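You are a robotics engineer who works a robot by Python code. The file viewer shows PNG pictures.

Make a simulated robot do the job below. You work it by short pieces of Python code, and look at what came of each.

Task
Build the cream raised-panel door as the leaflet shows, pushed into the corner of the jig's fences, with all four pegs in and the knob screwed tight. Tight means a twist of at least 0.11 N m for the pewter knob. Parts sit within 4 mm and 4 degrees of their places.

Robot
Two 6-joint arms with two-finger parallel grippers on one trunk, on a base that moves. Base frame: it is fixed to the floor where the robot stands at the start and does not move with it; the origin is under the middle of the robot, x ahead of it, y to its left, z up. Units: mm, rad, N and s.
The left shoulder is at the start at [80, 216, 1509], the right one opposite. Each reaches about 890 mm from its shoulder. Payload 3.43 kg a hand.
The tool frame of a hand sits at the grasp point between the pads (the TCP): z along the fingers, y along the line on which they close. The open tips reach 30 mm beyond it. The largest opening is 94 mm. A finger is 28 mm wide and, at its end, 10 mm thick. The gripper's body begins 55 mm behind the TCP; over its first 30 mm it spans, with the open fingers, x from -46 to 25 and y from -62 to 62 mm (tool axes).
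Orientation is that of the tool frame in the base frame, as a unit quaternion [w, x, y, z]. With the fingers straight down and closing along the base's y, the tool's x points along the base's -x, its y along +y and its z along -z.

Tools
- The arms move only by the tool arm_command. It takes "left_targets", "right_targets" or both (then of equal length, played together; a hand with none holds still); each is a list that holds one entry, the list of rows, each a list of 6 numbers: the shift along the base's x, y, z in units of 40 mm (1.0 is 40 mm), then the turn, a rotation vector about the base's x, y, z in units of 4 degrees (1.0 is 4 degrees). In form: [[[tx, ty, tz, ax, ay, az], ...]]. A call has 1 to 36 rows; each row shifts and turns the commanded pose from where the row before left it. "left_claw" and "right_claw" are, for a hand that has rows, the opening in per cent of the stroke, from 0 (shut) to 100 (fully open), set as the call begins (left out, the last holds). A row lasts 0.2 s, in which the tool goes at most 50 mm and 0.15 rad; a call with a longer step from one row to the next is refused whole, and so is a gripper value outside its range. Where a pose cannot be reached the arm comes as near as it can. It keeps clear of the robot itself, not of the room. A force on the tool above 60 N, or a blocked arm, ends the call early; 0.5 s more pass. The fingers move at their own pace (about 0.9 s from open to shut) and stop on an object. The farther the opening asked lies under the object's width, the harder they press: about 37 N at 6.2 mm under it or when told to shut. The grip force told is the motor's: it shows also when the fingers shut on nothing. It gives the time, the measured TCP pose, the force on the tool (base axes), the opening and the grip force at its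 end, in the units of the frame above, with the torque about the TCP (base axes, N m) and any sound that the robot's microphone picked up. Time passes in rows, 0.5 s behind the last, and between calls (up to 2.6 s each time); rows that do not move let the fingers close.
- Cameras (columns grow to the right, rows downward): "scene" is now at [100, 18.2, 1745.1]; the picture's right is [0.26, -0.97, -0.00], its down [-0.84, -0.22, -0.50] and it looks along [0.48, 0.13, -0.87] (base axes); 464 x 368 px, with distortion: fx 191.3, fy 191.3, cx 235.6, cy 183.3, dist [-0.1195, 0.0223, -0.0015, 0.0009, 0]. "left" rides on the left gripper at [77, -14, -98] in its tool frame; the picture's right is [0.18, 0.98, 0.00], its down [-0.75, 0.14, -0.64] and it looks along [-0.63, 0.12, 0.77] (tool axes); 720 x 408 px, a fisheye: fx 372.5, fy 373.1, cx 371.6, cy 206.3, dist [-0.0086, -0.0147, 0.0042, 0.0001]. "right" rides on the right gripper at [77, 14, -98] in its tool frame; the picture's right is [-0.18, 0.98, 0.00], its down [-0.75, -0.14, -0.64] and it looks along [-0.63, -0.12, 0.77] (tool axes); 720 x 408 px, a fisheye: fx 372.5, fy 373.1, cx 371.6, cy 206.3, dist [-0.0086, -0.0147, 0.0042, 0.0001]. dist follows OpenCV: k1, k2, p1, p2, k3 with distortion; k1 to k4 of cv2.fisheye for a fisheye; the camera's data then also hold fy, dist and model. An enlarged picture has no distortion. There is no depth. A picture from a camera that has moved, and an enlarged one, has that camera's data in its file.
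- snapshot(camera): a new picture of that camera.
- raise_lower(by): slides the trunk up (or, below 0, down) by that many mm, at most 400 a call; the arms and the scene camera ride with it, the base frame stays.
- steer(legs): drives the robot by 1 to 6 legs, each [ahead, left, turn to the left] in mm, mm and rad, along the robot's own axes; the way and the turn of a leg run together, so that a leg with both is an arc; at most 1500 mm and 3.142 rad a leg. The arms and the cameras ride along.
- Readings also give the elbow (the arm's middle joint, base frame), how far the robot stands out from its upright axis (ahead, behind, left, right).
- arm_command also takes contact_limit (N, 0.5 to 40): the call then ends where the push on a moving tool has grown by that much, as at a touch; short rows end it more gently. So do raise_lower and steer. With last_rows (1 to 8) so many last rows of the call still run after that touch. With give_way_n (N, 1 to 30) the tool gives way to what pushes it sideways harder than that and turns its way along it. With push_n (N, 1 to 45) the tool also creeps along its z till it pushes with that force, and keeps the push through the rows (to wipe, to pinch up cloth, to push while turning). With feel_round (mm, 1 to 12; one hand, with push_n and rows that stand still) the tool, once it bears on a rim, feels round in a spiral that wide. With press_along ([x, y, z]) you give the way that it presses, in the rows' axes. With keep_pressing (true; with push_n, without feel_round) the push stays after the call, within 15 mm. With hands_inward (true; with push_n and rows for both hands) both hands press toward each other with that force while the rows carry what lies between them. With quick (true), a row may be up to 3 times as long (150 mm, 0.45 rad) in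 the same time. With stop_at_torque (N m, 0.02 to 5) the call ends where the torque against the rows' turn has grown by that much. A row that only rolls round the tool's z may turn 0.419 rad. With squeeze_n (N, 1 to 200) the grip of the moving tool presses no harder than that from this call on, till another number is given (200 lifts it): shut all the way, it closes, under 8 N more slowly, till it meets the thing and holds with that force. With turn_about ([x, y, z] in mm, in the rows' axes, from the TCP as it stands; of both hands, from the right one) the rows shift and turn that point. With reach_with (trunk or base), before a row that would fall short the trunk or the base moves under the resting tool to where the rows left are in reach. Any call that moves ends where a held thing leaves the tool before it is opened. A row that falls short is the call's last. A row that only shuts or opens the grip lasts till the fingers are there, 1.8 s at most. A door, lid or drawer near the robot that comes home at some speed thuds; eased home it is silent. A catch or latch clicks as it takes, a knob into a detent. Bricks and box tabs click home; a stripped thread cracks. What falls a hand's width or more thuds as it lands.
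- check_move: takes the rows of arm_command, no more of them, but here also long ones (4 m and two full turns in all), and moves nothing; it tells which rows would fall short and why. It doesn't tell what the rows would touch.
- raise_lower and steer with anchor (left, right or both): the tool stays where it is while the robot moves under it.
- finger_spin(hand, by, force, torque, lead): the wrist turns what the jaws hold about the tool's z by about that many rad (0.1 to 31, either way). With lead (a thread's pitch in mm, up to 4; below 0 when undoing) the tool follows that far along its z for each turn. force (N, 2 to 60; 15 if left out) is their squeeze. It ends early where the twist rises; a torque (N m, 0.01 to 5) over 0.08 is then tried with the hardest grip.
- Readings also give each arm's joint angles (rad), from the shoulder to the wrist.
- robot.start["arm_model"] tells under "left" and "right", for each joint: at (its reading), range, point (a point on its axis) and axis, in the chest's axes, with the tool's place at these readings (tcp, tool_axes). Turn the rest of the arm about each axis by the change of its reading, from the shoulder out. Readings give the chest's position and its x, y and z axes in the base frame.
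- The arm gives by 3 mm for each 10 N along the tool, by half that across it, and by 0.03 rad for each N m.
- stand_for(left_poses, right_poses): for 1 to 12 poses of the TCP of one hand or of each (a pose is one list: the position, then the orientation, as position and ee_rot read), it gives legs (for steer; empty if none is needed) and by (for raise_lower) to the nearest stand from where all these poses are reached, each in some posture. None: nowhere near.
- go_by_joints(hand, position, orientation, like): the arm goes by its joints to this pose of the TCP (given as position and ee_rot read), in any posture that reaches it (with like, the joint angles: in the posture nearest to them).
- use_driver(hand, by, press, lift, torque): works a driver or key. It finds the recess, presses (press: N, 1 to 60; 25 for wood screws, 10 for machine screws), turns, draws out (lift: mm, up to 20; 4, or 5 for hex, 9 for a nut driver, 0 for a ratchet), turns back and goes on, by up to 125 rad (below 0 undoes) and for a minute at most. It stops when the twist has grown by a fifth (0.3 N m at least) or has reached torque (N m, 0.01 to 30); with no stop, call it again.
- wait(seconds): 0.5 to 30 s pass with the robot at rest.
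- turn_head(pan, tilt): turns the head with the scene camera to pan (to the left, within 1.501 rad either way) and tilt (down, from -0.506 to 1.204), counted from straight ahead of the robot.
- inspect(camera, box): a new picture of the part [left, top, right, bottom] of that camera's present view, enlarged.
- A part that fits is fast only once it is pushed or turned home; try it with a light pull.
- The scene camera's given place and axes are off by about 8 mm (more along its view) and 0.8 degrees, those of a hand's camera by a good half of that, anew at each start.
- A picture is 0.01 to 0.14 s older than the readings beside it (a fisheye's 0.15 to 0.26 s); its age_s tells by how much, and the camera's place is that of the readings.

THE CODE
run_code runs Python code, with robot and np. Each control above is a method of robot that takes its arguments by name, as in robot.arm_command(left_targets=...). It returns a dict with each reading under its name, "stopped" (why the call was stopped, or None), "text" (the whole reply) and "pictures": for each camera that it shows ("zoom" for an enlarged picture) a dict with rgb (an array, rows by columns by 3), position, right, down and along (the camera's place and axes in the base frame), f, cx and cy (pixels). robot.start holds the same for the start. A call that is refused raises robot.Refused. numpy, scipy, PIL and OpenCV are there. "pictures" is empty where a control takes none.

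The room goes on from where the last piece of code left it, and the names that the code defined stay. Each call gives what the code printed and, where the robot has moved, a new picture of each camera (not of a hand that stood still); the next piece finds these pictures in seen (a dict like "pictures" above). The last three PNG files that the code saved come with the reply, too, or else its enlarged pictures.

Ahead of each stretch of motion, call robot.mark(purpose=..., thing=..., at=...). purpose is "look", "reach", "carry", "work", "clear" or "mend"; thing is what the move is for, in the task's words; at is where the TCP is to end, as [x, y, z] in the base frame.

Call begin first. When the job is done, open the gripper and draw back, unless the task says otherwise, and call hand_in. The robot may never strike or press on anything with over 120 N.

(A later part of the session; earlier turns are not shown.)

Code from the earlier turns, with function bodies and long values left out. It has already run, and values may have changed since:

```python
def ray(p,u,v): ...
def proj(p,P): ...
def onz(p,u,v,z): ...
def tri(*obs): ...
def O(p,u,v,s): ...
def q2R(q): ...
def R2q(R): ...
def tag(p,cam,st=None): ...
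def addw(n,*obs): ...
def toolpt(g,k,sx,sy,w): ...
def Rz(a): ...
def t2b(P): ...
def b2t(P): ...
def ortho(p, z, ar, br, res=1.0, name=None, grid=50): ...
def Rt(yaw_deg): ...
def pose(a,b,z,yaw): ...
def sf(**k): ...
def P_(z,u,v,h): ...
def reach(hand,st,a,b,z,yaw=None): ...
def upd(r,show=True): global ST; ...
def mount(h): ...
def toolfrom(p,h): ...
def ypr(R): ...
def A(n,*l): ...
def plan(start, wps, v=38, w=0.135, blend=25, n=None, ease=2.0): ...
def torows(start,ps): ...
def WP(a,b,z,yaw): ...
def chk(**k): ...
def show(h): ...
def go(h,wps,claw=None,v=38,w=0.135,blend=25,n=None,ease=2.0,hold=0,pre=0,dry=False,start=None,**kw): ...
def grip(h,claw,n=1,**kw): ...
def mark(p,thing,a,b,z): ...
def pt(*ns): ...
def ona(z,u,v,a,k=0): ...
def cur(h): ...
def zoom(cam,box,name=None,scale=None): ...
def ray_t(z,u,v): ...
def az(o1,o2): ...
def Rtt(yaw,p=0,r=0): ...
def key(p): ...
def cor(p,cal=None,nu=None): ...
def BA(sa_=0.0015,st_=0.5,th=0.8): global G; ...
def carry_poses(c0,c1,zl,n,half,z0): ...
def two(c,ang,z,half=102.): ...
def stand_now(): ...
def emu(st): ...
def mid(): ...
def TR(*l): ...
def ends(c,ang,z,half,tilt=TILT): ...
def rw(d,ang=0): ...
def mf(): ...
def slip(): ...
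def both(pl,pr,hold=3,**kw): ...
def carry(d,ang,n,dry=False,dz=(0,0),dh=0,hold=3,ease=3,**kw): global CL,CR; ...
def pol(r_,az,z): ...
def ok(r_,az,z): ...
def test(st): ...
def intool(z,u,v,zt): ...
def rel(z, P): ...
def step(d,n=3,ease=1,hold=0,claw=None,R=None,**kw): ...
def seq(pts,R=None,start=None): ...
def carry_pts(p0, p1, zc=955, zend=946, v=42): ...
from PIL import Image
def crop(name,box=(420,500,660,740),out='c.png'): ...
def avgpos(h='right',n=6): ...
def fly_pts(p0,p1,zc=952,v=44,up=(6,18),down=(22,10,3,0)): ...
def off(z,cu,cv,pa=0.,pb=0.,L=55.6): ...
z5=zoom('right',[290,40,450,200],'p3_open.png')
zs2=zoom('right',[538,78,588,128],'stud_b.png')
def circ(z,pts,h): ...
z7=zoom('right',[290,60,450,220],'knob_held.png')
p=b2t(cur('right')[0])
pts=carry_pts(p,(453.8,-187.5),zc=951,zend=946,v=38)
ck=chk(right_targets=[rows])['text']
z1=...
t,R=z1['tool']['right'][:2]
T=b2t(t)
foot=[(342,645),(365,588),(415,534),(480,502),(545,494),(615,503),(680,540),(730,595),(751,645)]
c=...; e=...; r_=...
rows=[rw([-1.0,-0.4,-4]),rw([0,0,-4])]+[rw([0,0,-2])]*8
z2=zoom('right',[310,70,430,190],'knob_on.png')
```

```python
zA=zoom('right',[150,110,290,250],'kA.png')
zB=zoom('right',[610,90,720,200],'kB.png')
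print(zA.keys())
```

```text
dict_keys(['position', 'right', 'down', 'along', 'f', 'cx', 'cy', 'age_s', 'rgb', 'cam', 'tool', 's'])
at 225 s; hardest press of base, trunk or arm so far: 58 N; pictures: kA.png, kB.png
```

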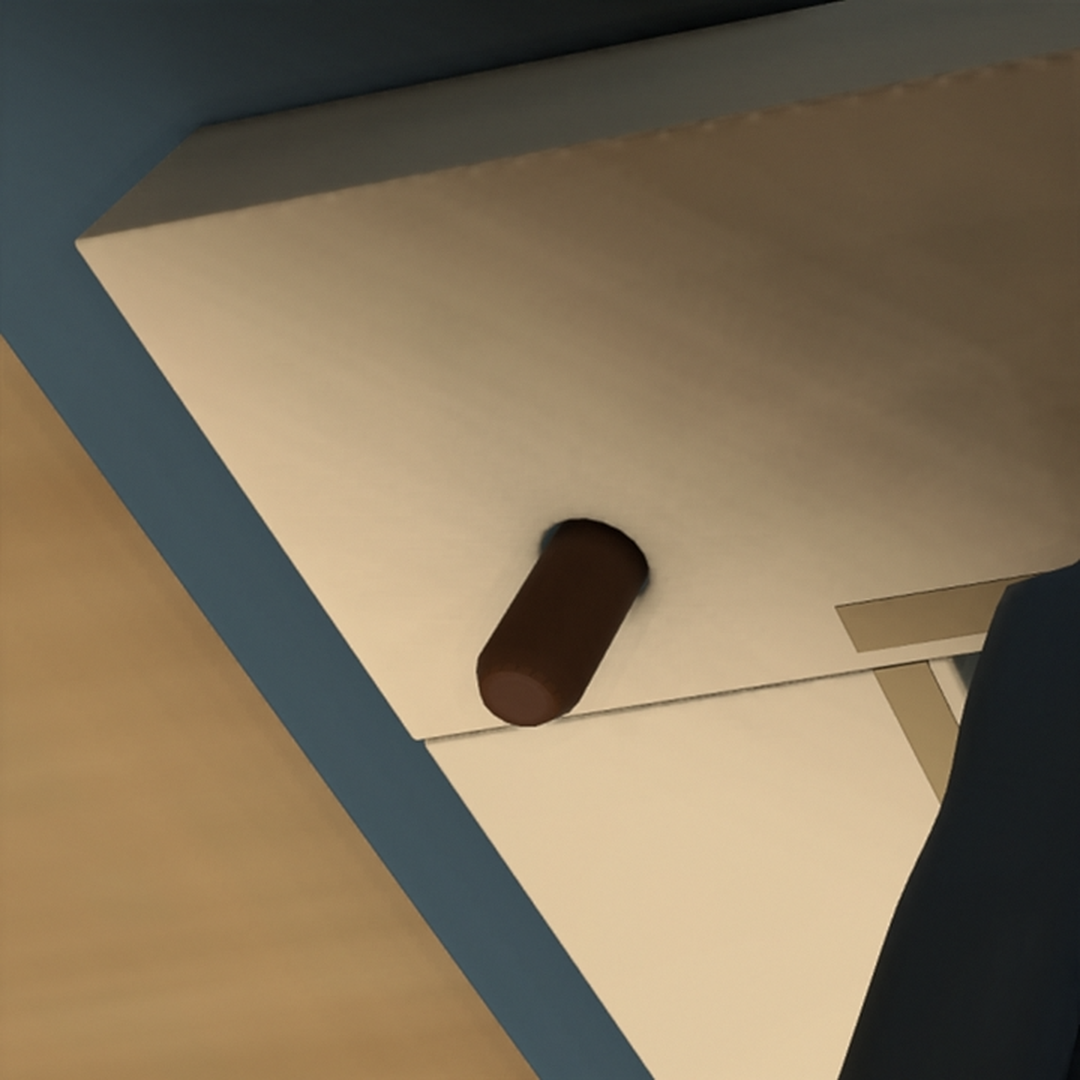

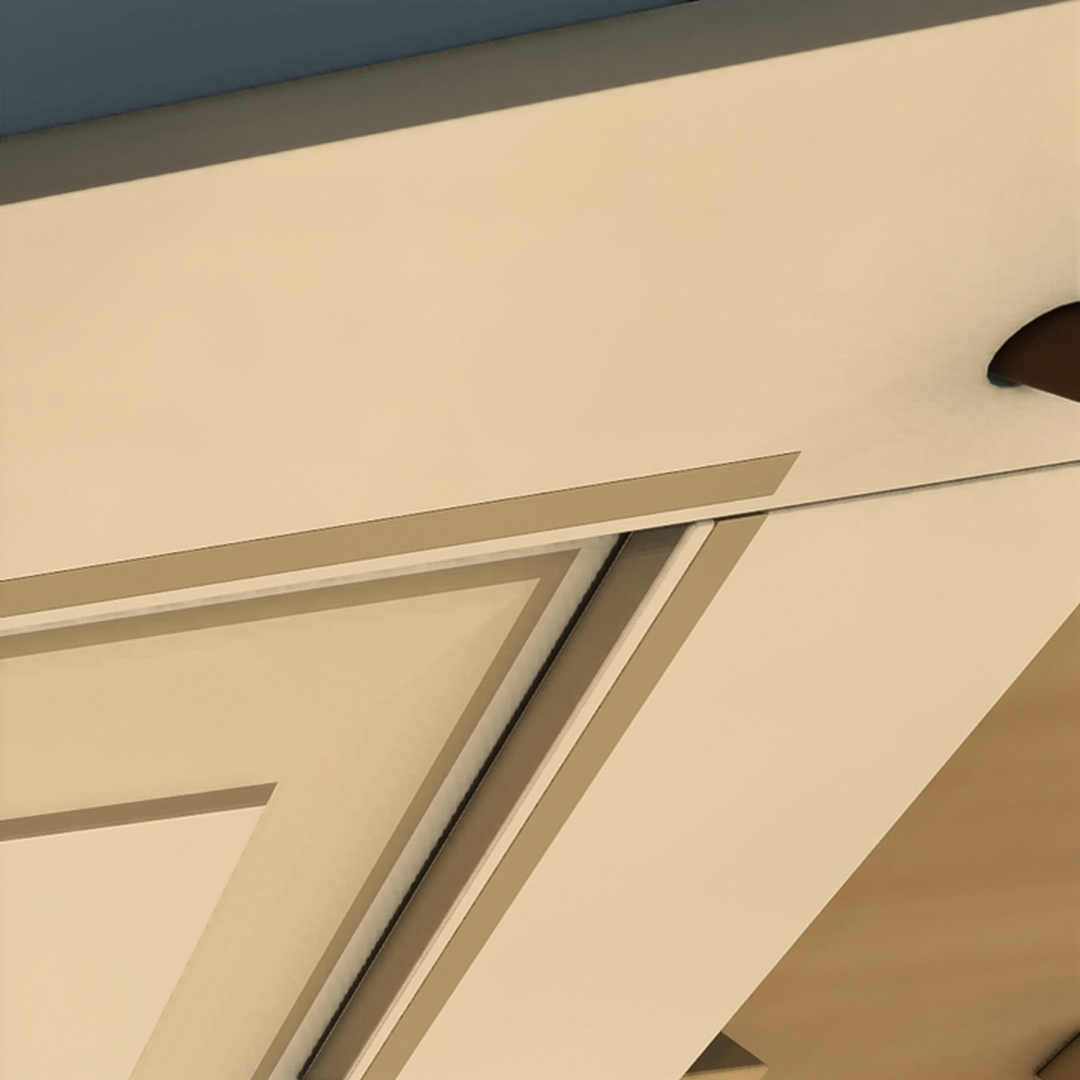

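```python
f1=[(28,355),(258,1000),(815,828),(822,887)];f2=[(75,242),(417,741),(835,606),(856,652)]
print(b2t(z5['tool']['right'][0]).round(1),b2t(zs2['tool']['right'][0]).round(1),b2t(zA['tool']['right'][0]).round(1),b2t(z2['tool']['right'][0]).round(1))
for dz1 in(-1,0,1):
  A=np.array([P_(z5,*f,879.2+dz1)[:2] for f in f1]);S=P_(zs2,468,530,879.2+dz1)[:2]
  for dz2 in(-1,0,1):
    B=np.array([P_(zA,*f,879.2+dz2)[:2] for f in f2]);D=B-A
    S2=S+D.mean(0);T=b2t(zA['tool']['right'][0])
    Lc=P_(zB,801,451,879.2+dz2)[:2]
    print(dz1,dz2,'D',D.round(1).tolist(),'stud-TCP',(S2-T[:2]).round(1),'stripe len',(Lc-B[2]).round(1),'stile w',np.linalg.norm(B[1]-B[0]).round(1),np.linalg.norm(A[1]-A[0]).round(1))
# door's near edge against the stud in the hover picture, and now
for z,e in[(z1,[(20,163),(440,80),(860,0)]),(z2,[(20,238),(440,158),(1060,33)])]:
    print([rel(z,P_(z,*f,879.2)).round(1) for f in e])
```

```text
[ 466.3 -272.9  916. ] [ 466.3 -272.9  916. ] [ 454.5 -187.4  933.2] [ 454.5 -187.4  933.2]
-1 -1 D [[-0.3, -1.0], [-0.4, -1.5], [-0.3, -1.5], [-0.3, -1.6]] stud-TCP [ 0.2 -0.5] stripe len [ -1.6 278.5] stile w 50.6 50.7
-1 0 D [[-0.7, -0.2], [-1.1, -0.7], [-0.9, -1.0], [-1.0, -1.0]] stud-TCP [-0.4  0.1] stripe len [ -1.7 276.7] stile w 50.3 50.7
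-1 1 D [[-1.1, 0.6], [-1.8, 0.1], [-1.6, -0.4], [-1.7, -0.5]] stud-TCP [-1.   0.8] stripe len [ -1.6 274.9] stile w 50.0 50.7
0 -1 D [[0.1, -1.3], [0.4, -1.8], [0.3, -1.5], [0.3, -1.6]] stud-TCP [ 0.3 -1.2] stripe len [ -1.6 278.5] stile w 50.6 50.3
0 0 D [[-0.3, -0.5], [-0.3, -1.0], [-0.3, -1.0], [-0.4, -1.0]] stud-TCP [-0.3 -0.5] stripe len [ -1.7 276.7] stile w 50.3 50.3
0 1 D [[-0.7, 0.3], [-1.0, -0.2], [-1.0, -0.4], [-1.1, -0.5]] stud-TCP [-0.9  0.2] stripe len [ -1.6 274.9] stile w 50.0 50.3
1 -1 D [[0.4, -1.6], [1.1, -2.1], [1.0, -1.5], [1.0, -1.6]] stud-TCP [ 0.4 -1.8] stripe len [ -1.6 278.5] stile w 50.6 49.9
1 0 D [[0.0, -0.8], [0.4, -1.3], [0.4, -1.0], [0.3, -1.0]] stud-TCP [-0.2 -1.2] stripe len [ -1.7 276.7] stile w 50.3 49.9
1 1 D [[-0.4, 0.0], [-0.3, -0.5], [-0.3, -0.4], [-0.4, -0.5]] stud-TCP [-0.8 -0.5] stripe len [ -1.6 274.9] stile w 50.0 49.9
[array([-23.2, -24. , -64.5]), array([-23.3,  -1. , -64.5]), array([-23.3,  21.3, -64.5])]
[array([-23.1, -22.7, -54. ]), array([-23.2,  -0.8, -54. ]), array([-23.7,  30.3, -54. ])]
at 225 s; hardest press of base, trunk or arm so far: 58 N; pictures: none, as the robot has not moved
```

```python
mark('carry','knob',453.0,-188.2,928)
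rows=[rw([-1.6,-0.4,0.3])]+[rw([0,0,-1.5])]*8
r=upd(robot.arm_command(right_targets=[rows],contact_limit=5));show('right')
z2=zoom('right',[310,70,430,190],'knob_on.png')
zA=zoom('right',[150,110,290,250],'kA.png')
```

```text
t 227.2 stopped stopped in row 8 (right hand): the force on the tool changed by as much as was asked; the commanded pose now lies on the row's line, as far along as the tool got
  left [405.5 270.6 947.6] ypr [-80.95  -0.05   0.15] F [-0.9 -0.3 -0.8] T [-0.05 -0.01  0.03] w 93.6 gf 0.1
  right [ 451.3 -189.   926.7] ypr [ 0.07  0.05 -0.22] F [-0.3  0.3  0.5] T [-0.06  0.01 -0.02] w 29.9 gf 36.6
  > right joints allow a turn about the tool's z of: [2.094, -3.84]
  > hardest press of base, trunk or arm so far: 58 N
  > stops so far: 2, the hardest at 64 N
  > stopped in row 8 (right hand): the force on the tool changed by as much as was asked; the commanded pose now lies on the row's line, as far along as the tool got
  base [211.7, -119.8, 0.636] chest [213.2, -119.1, 1423.1]
  true right [ 452.7 -188.7  926.4] [-0.01  0.01 -0.13]
at 227 s; hardest press of base, trunk or arm so far: 58 N; pictures: scene, right, knob_on.png, kA.png
```

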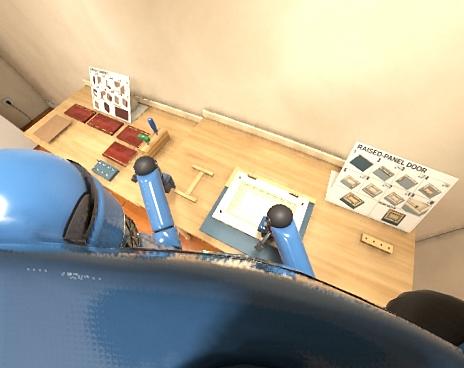

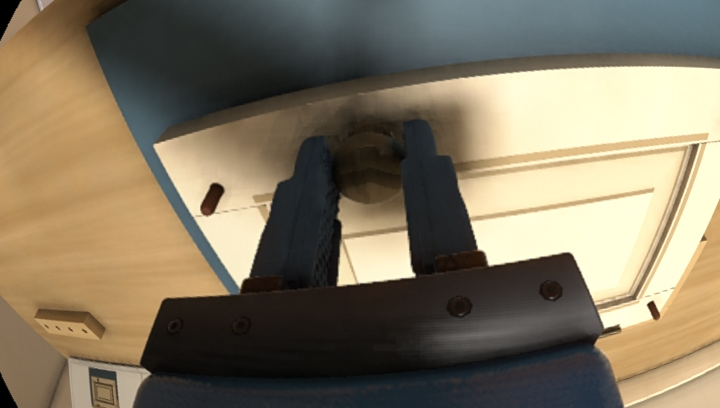

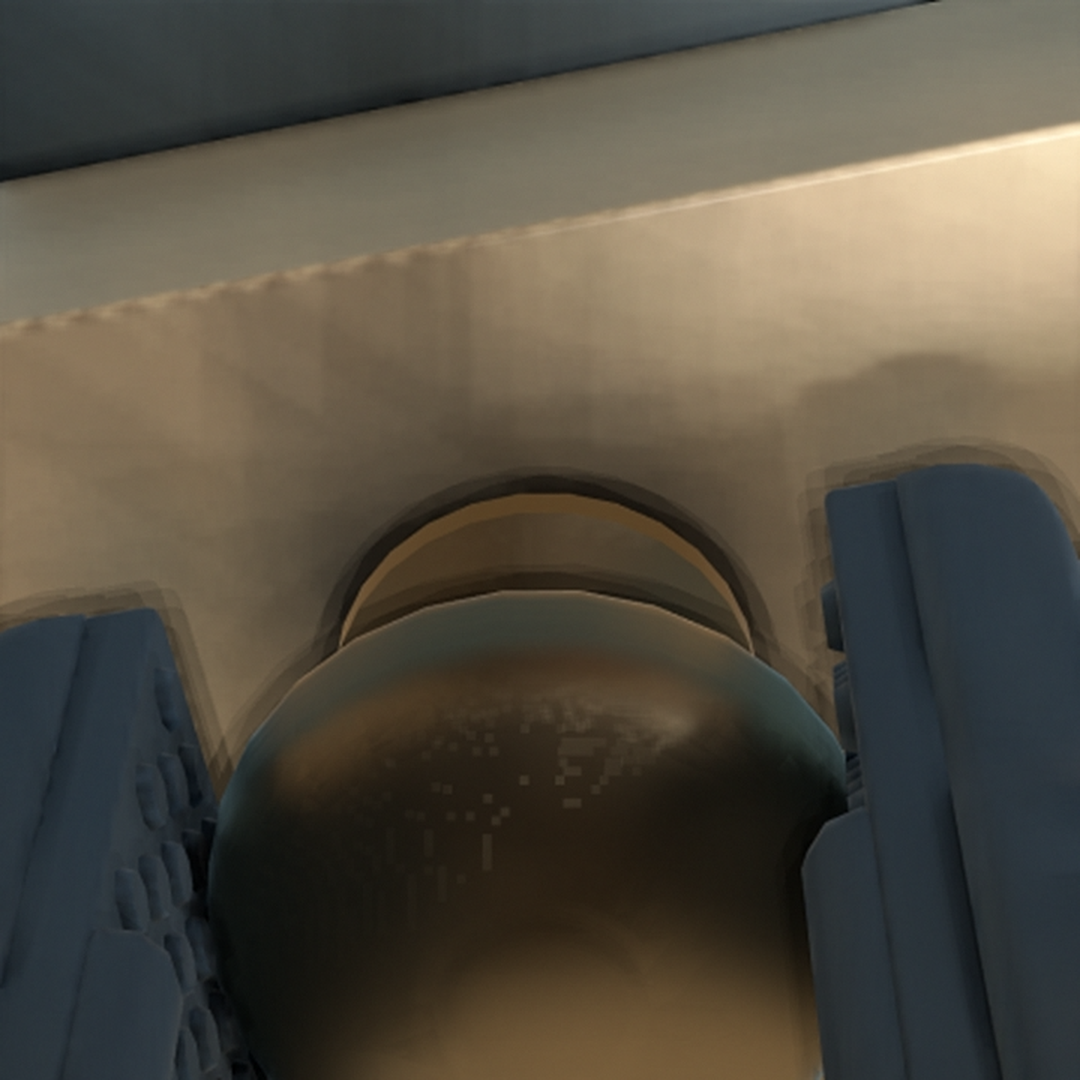

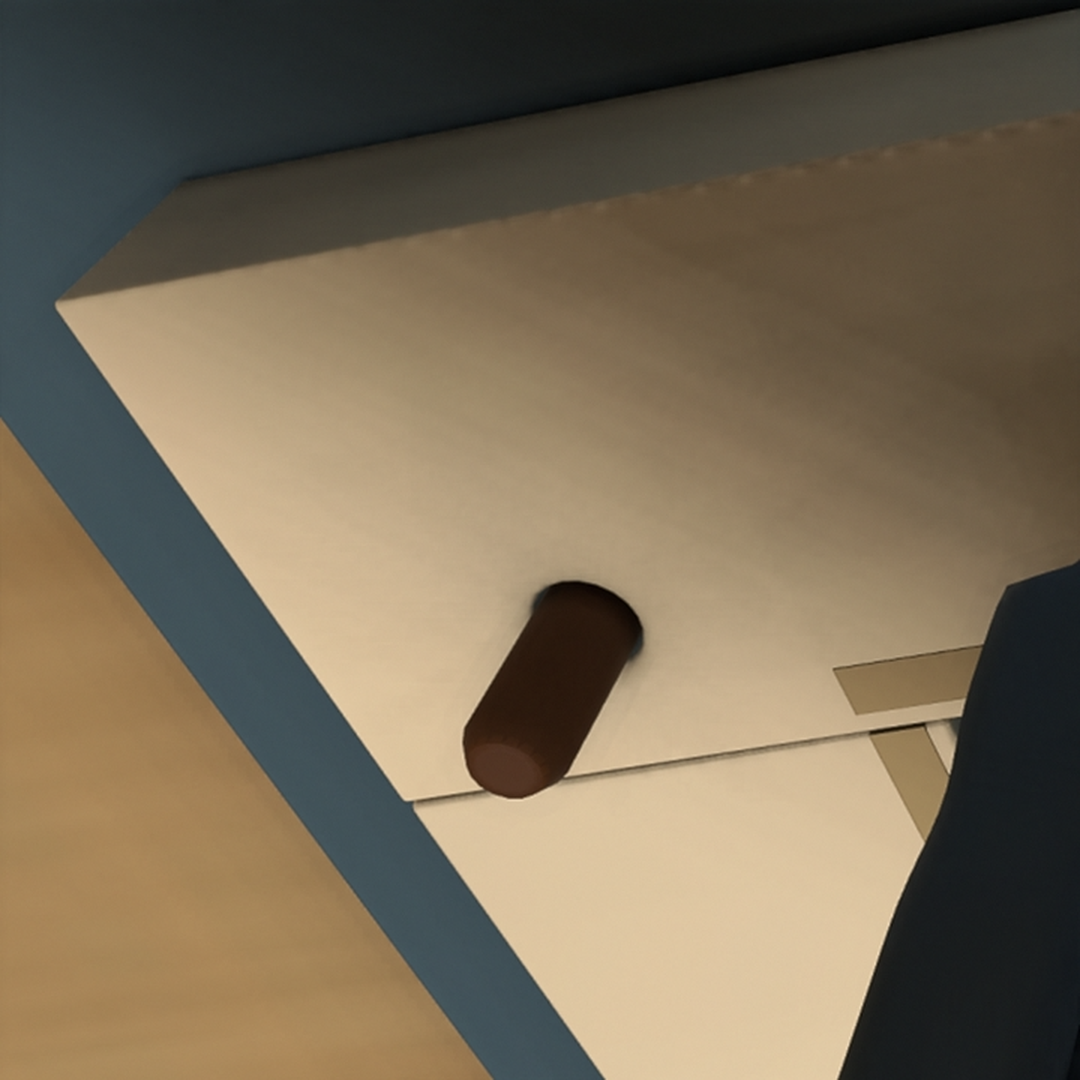

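```python
mark('work','knob',453.0,-188.5,922.5)
r=robot.finger_spin(hand='right',by=6.3,force=15,torque=0.16,lead=0.8)
print(r['text']);upd(r);show('right')
z2=zoom('right',[310,70,430,190],'knob_s1.png')
zA=zoom('right',[150,110,290,250],'kA.png')
```

```text
t: 253.8
left_position: [253.4, 416.6, 947.7]
left_ee_rot: [0.0, 0.469, 0.883, 0.001]
left_force: [-0.1, 0.0, -0.2]
left_mean force: [0.06, -0.17, -0.03]
left_ft_torque: [-0.01, 0.03, -0.02]
left_grip_width: 93.6
left_finger_force: 0.1
left_joint angles: [0.618, -0.028, 0.0, 2.014, 0.0, -1.984, -2.232]
left_elbow: [156.6, 125.7, 1058.3]
right_position: [490.0, 20.4, 925.9]
right_ee_rot: [-0.003, -0.205, 0.979, 0.001]
right_force: [-0.1, -1.1, -0.1]
right_mean force: [-0.03, 0.02, 0.17]
right_ft_torque: [0.02, 0.0, 0.02]
right_grip_width: 47.8
right_finger_force: 0.1
right_joint angles: [-0.627, -0.19, 0.0, 2.101, 0.005, -1.915, 0.848]
right_elbow: [395.5, -275.9, 1062.8]
trunk travel left (down, up): [-754.0, 86.0]
robot x, y, heading: [211.7, -119.8, 0.636]
stands out: [414.0, 399.0, 513.0, 359.0]
chest position: [213.4, -119.1, 1423.1]
chest axes: [[0.8053, 0.5929, -0.0001], [-0.5929, 0.8053, 0.0], [0.0001, 0.0001, 1.0]]
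head pan, tilt: [0.258, 1.045]
hardest press of base, trunk or arm so far: 58 N
stops so far: 2, the hardest at 64 N
fingers rolled: 6.301
strokes: 4
t 253.8 stopped None
  left [405.7 270.5 947.7] ypr [-80.95   0.05   0.1 ] F [-0.1  0.  -0.2] T [ 0.    0.03 -0.02] w 93.6 gf 0.1
  right [ 452.7 -188.6  925.9] ypr [-1.35  0.31  0.18] F [-0.6 -1.  -0.1] T [ 0.02 -0.01  0.02] w 47.8 gf 0.1
  > left_mean force: [0.06, -0.17, -0.03]
  > right_mean force: [-0.03, 0.02, 0.17]
  > hardest press of base, trunk or arm so far: 58 N
  > stops so far: 2, the hardest at 64 N
  > fingers rolled: 6.301
  > strokes: 4
  base [211.7, -119.8, 0.636] chest [213.4, -119.1, 1423.1]
  true right [ 452.6 -188.4  925.4] [-1.31  0.22  0.09]
at 254 s; hardest press of base, trunk or arm so far: 58 N; pictures: scene, right, knob_s1.png, kA.png
```

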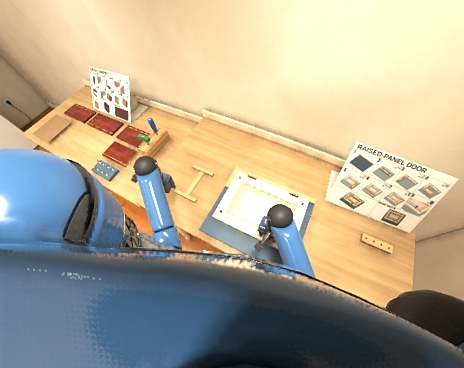

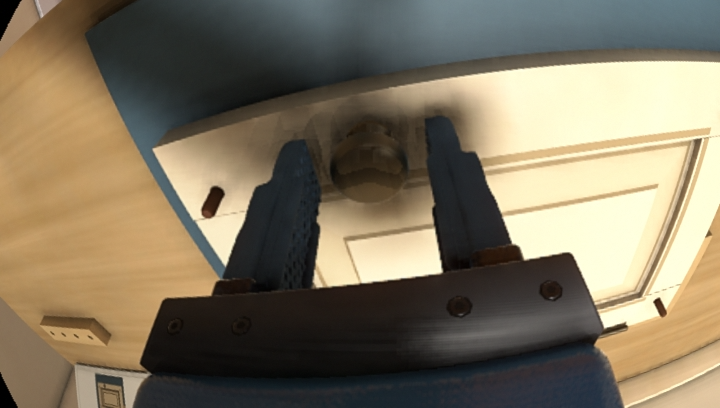

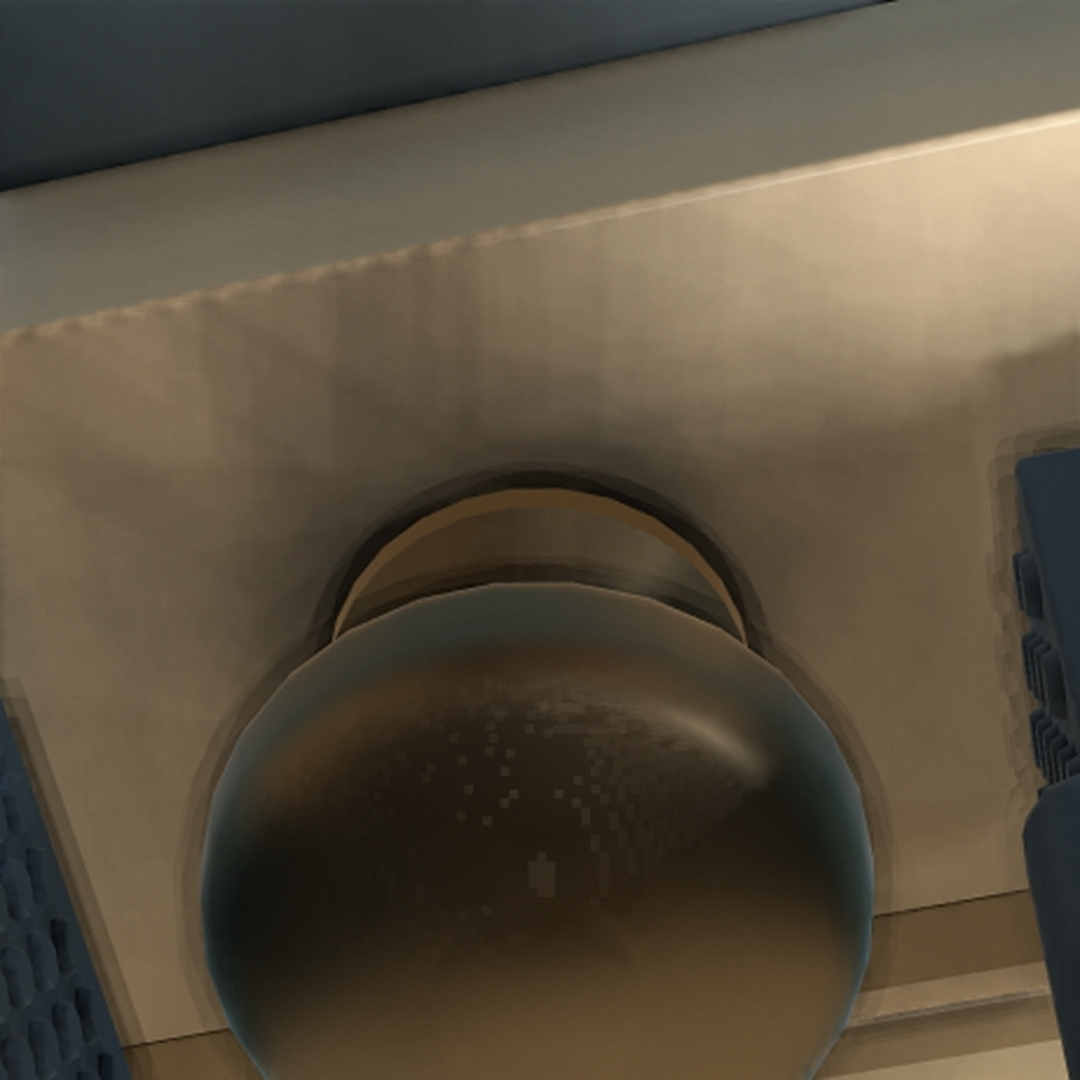

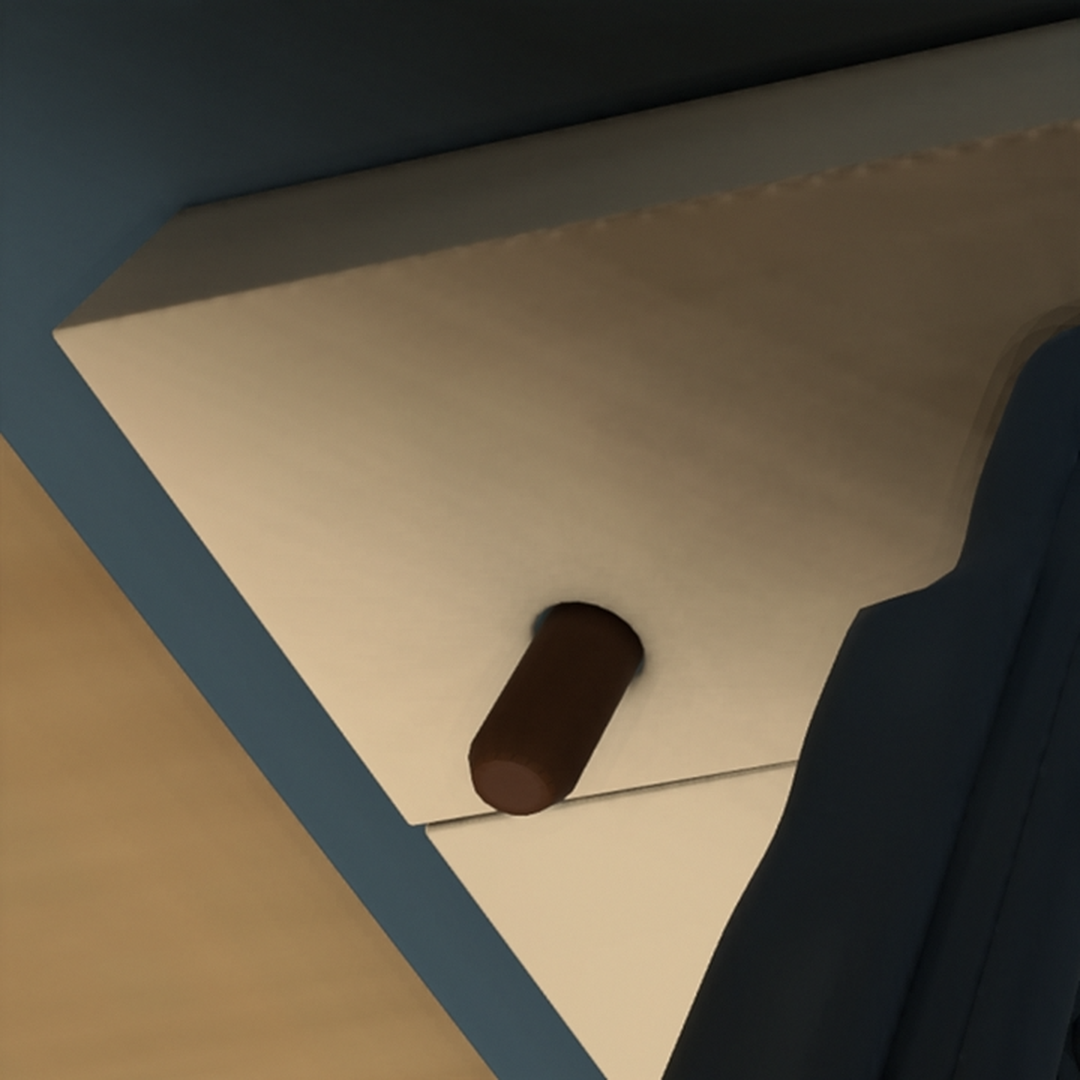

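```python
def footz(z,edge,foot):
    E=np.array([P_(z,*f,879.2) for f in edge]);out=[]
    for h in np.arange(877,888,1.0):
        c,r_,e=circ(z,foot,h);ea=np.interp(c[1],E[:,1],E[:,0]);out.append((h,c[0]-r_+11-ea,r_,c[0],c[1]))
    out=np.array(out);print(out[[0,3,6,9]].round(2));print('foot z for 22.9 from the edge',np.interp(22.9,out[::-1,1],out[::-1,0]).round(1))
foot=[(333,638),(360,580),(410,528),(475,496),(540,488),(610,497),(675,534),(725,590),(746,640)]
footz(z2,[(20,333),(500,241),(1060,117)],foot)
print([P_(zA,*f,879.2) for f in[(53,331),(413,824),(428,828)]])
```

```text
[[ 877.     24.97   11.26  455.89 -189.11]
 [ 880.     23.5    11.04  454.21 -188.71]
 [ 883.     22.05   10.81  452.53 -188.38]
 [ 886.     20.62   10.64  450.93 -188.  ]]
foot z for 22.9 from the edge 881.2
[array([ 430.4, -298.5,  879.2]), array([ 480.3, -298.3,  879.2]), array([ 481. , -297.3,  879.2])]
at 254 s; hardest press of base, trunk or arm so far: 58 N; pictures: none, as the robot has not moved
```

```python
mark('work','knob',452.8,-188.5,923)
r=robot.finger_spin(hand='right',by=25,force=15,torque=0.16,lead=0.8)
upd(r);show('right')
z2=zoom('right',[310,70,430,190],'knob_s2.png')
zA=zoom('right',[150,110,290,250],'kA.png')
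```

```text
t 315.1 stopped None
  left [405.8 270.6 947.6] ypr [-80.95   0.05   0.1 ] F [-0.6 -0.5  0.2] T [-0.    0.01  0.  ] w 93.6 gf 0.1
  right [ 450.  -187.2  922.7] ypr [-101.51   -0.1     0.8 ] F [0.  0.  0.1] T [ 0.   -0.02  0.01] w 47.8 gf 0.1
  > left_mean force: [-0.08, -0.12, -0.27]
  > right_mean force: [-0.08, 0.17, -0.11]
  > hardest press of base, trunk or arm so far: 58 N
  > stops so far: 2, the hardest at 64 N
  > fingers rolled: 17.453
  > strokes: 7
  base [211.7, -119.8, 0.636] chest [213.4, -119.1, 1423.1]
  true right [ 451.1 -187.5  923.4] [-101.5    -0.1     0.88]
at 315 s; hardest press of base, trunk or arm so far: 58 N; pictures: scene, right, knob_s2.png, kA.png
```

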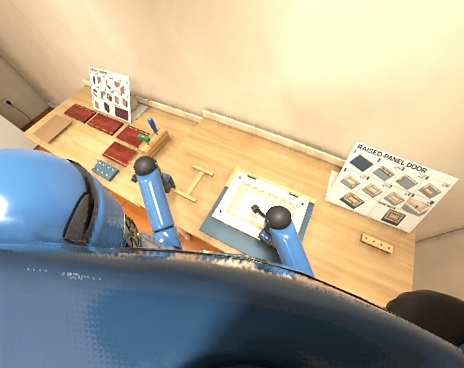

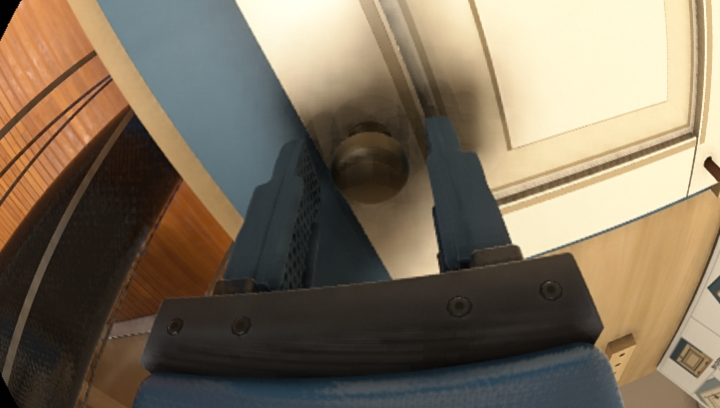

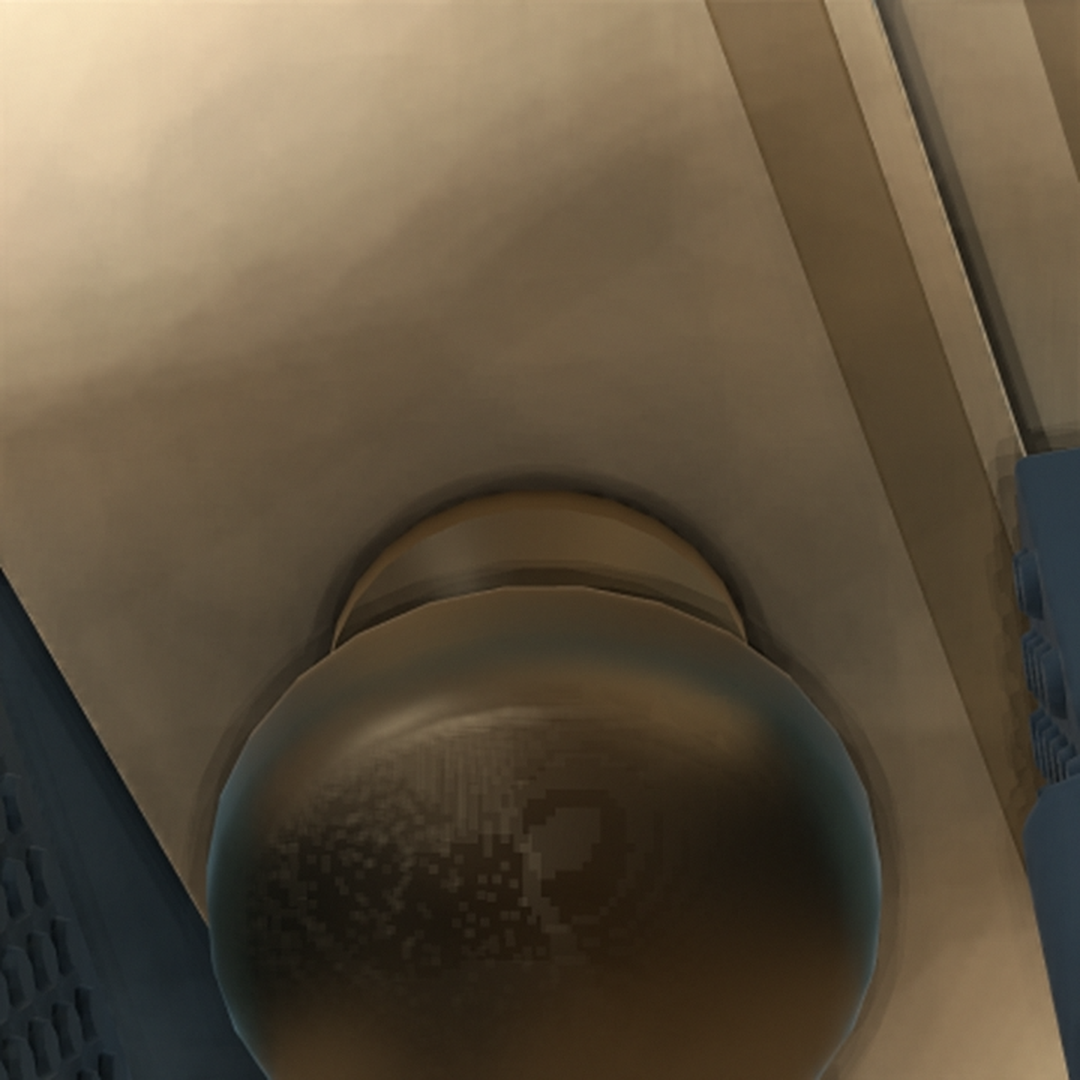

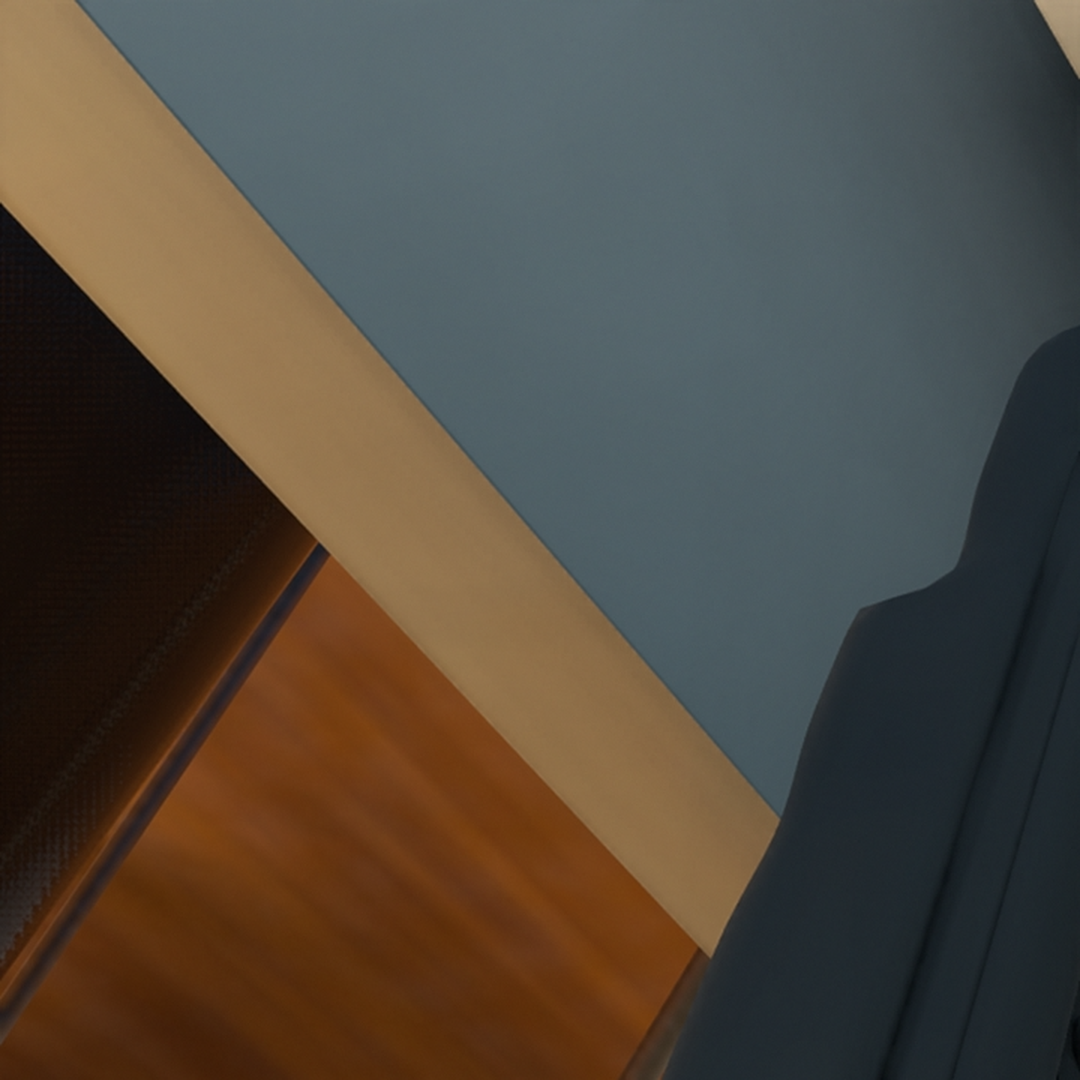

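```python
print(r['text']);print({k:v for k,v in r.items() if k not in('text','pictures') and not k.startswith(('left','right'))})
zsc=zoom('scene',[205,160,320,262],'door_scene.png')
```

```text
t: 315.1
left_position: [253.4, 416.7, 947.6]
left_ee_rot: [0.0, 0.469, 0.883, 0.001]
left_force: [-0.3, -0.7, 0.2]
left_mean force: [-0.08, -0.12, -0.27]
left_ft_torque: [-0.01, 0.01, 0.0]
left_grip_width: 93.6
left_finger_force: 0.1
left_joint angles: [0.618, -0.028, 0.0, 2.014, 0.0, -1.984, -2.232]
left_elbow: [156.6, 125.7, 1058.3]
right_position: [487.0, 20.5, 922.7]
right_ee_rot: [0.005, 0.619, 0.785, 0.005]
right_force: [0.0, 0.0, 0.1]
right_mean force: [-0.08, 0.17, -0.11]
right_ft_torque: [0.01, -0.02, 0.01]
right_grip_width: 47.8
right_finger_force: 0.1
right_joint angles: [-0.648, -0.195, 0.0, 2.098, -0.014, -1.897, 2.613]
right_elbow: [393.7, -279.1, 1060.8]
trunk travel left (down, up): [-754.0, 86.0]
robot x, y, heading: [211.7, -119.8, 0.636]
stands out: [414.0, 399.0, 513.0, 359.0]
chest position: [213.4, -119.1, 1423.1]
chest axes: [[0.8053, 0.5929, -0.0002], [-0.5929, 0.8053, -0.0001], [0.0001, 0.0001, 1.0]]
head pan, tilt: [0.258, 1.045]
hardest press of base, trunk or arm so far: 58 N
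stops so far: 2, the hardest at 64 N
fingers rolled: 17.453
strokes: 7
{'stopped': None, 't': 315.1, 'trunk travel left (down, up)': [-754.0, 86.0], 'robot x, y, heading': [211.7, -119.8, 0.636], 'stands out': [414.0, 399.0, 513.0, 359.0], 'chest position': [213.4, -119.1, 1423.1], 'chest axes': [[0.8053, 0.5929, -0.0002], [-0.5929, 0.8053, -0.0001], [0.0001, 0.0001, 1.0]], 'head pan, tilt': [0.258, 1.045], 'hardest press of base, trunk or arm so far': '58 N', 'stops so far': '2, the hardest at 64 N', 'fingers rolled': 17.453, 'strokes': 7}
at 315 s; hardest press of base, trunk or arm so far: 58 N; pictures: door_scene.png
```

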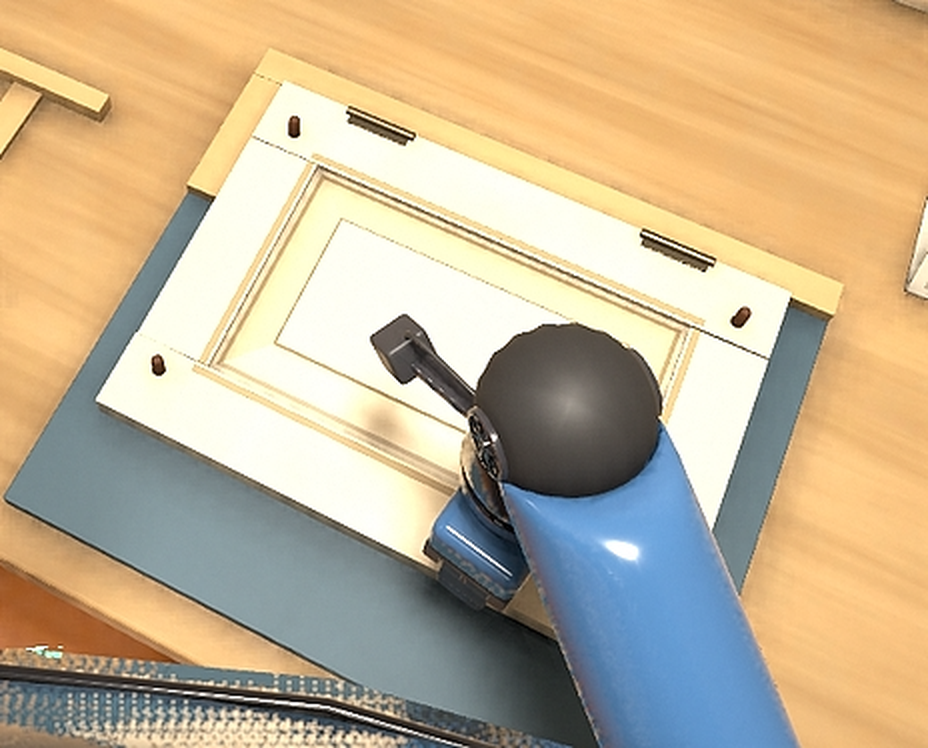

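```python
mark('work','knob',452.0,-188.0,922.5)
r=robot.finger_spin(hand='right',by=9,force=15,torque=0.16,lead=0.8)
upd(r);show('right')
z2=zoom('right',[310,70,430,190],'knob_s3.png')
```

```text
t 339.3 stopped the twist at the wrist rose to the torque asked for
  left [405.6 270.5 947.7] ypr [-80.95   0.05   0.1 ] F [-0.2 -0.7 -0.2] T [0.   0.03 0.01] w 93.6 gf 0.1
  right [ 450.7 -186.9  921.7] ypr [-17.43  -0.69   0.07] F [-1.3  0.1 -0.1] T [ 0.   -0.04  0.  ] w 46.8 gf 0.0
  > left_mean force: [-0.06, 0.02, -0.07]
  > right_mean force: [-0.28, -0.1, 0.34]
  > hardest press of base, trunk or arm so far: 58 N
  > stops so far: 2, the hardest at 64 N
  > fingers rolled: 2.618
  > strokes: 3
  > stopped: the twist at the wrist rose to the torque asked for
  base [211.7, -119.8, 0.636] chest [213.3, -119.1, 1423.1]
  true right [ 450.4 -186.8  921.5] [-17.42  -0.73   0.08]
at 339 s; hardest press of base, trunk or arm so far: 58 N; pictures: scene, right, knob_s3.png
```

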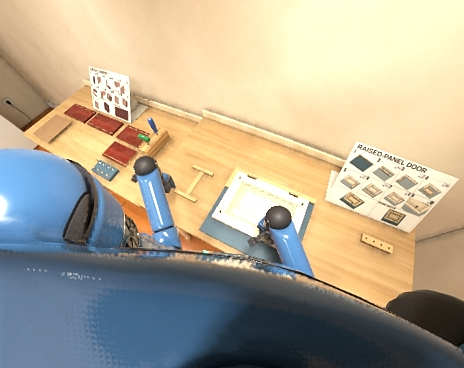

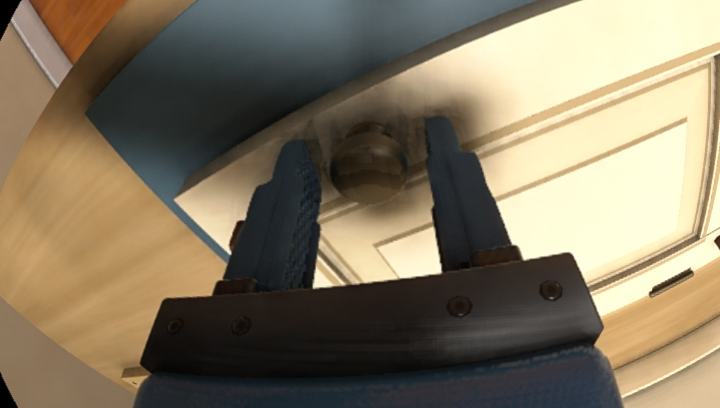

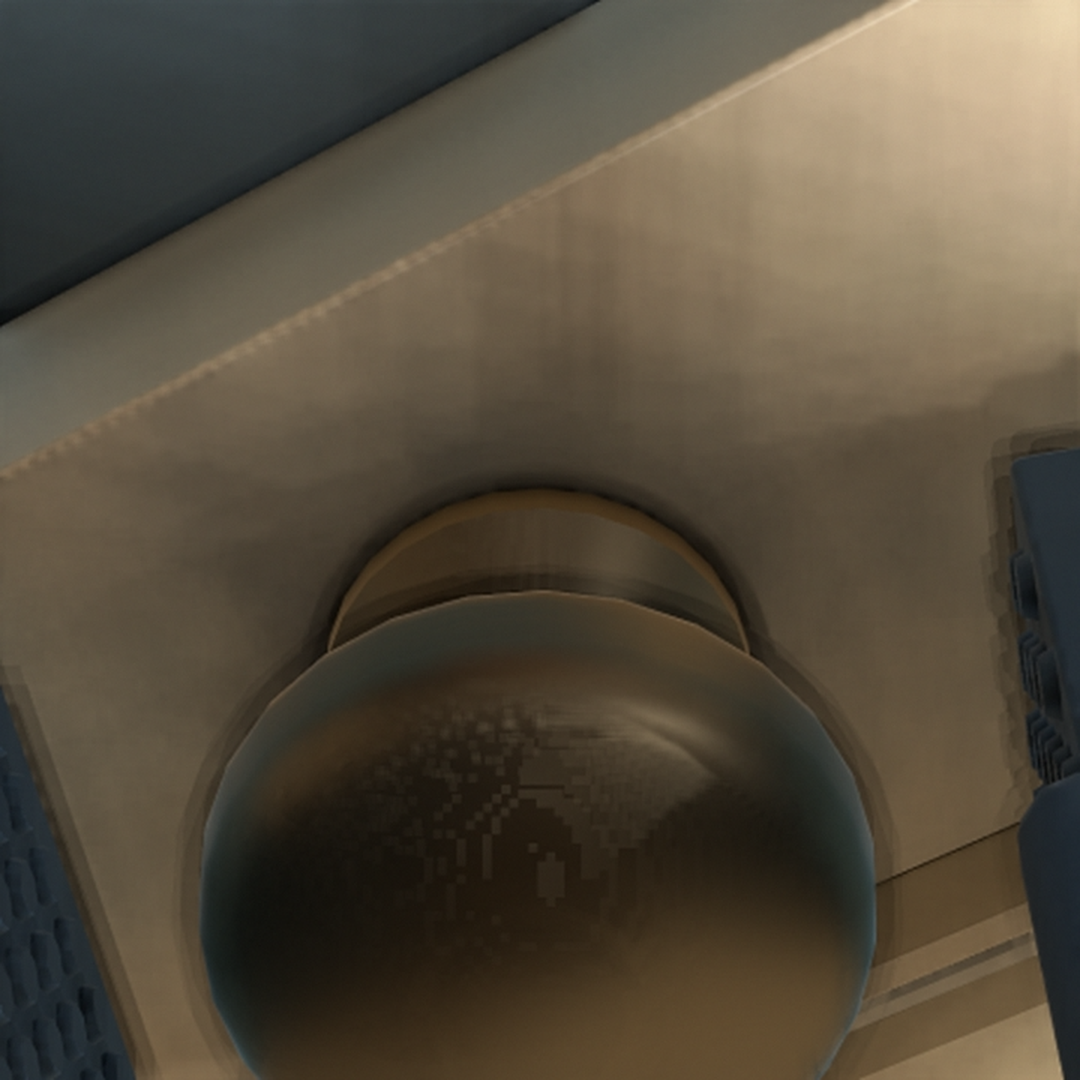

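```python
foot=[(329,650),(355,585),(410,528),(475,496),(540,488),(610,497),(675,536),(725,590),(748,650)]
footz(z2,[(10,475),(450,245),(900,3)],foot)
za=zoom('scene',[222,162,262,202],'c1.png')
zb=zoom('scene',[282,180,318,216],'c2.png')
zc=zoom('scene',[205,160,320,262],'c3.png')
```

```text
[[ 877.     23.69   11.04  452.06 -187.8 ]
 [ 880.     22.34   10.82  450.49 -186.92]
 [ 883.     20.99   10.62  448.94 -186.1 ]
 [ 886.     19.7    10.34  447.37 -185.22]]
foot z for 22.9 from the edge 878.8
at 339 s; hardest press of base, trunk or arm so far: 58 N; pictures: c1.png, c2.png, c3.png
```

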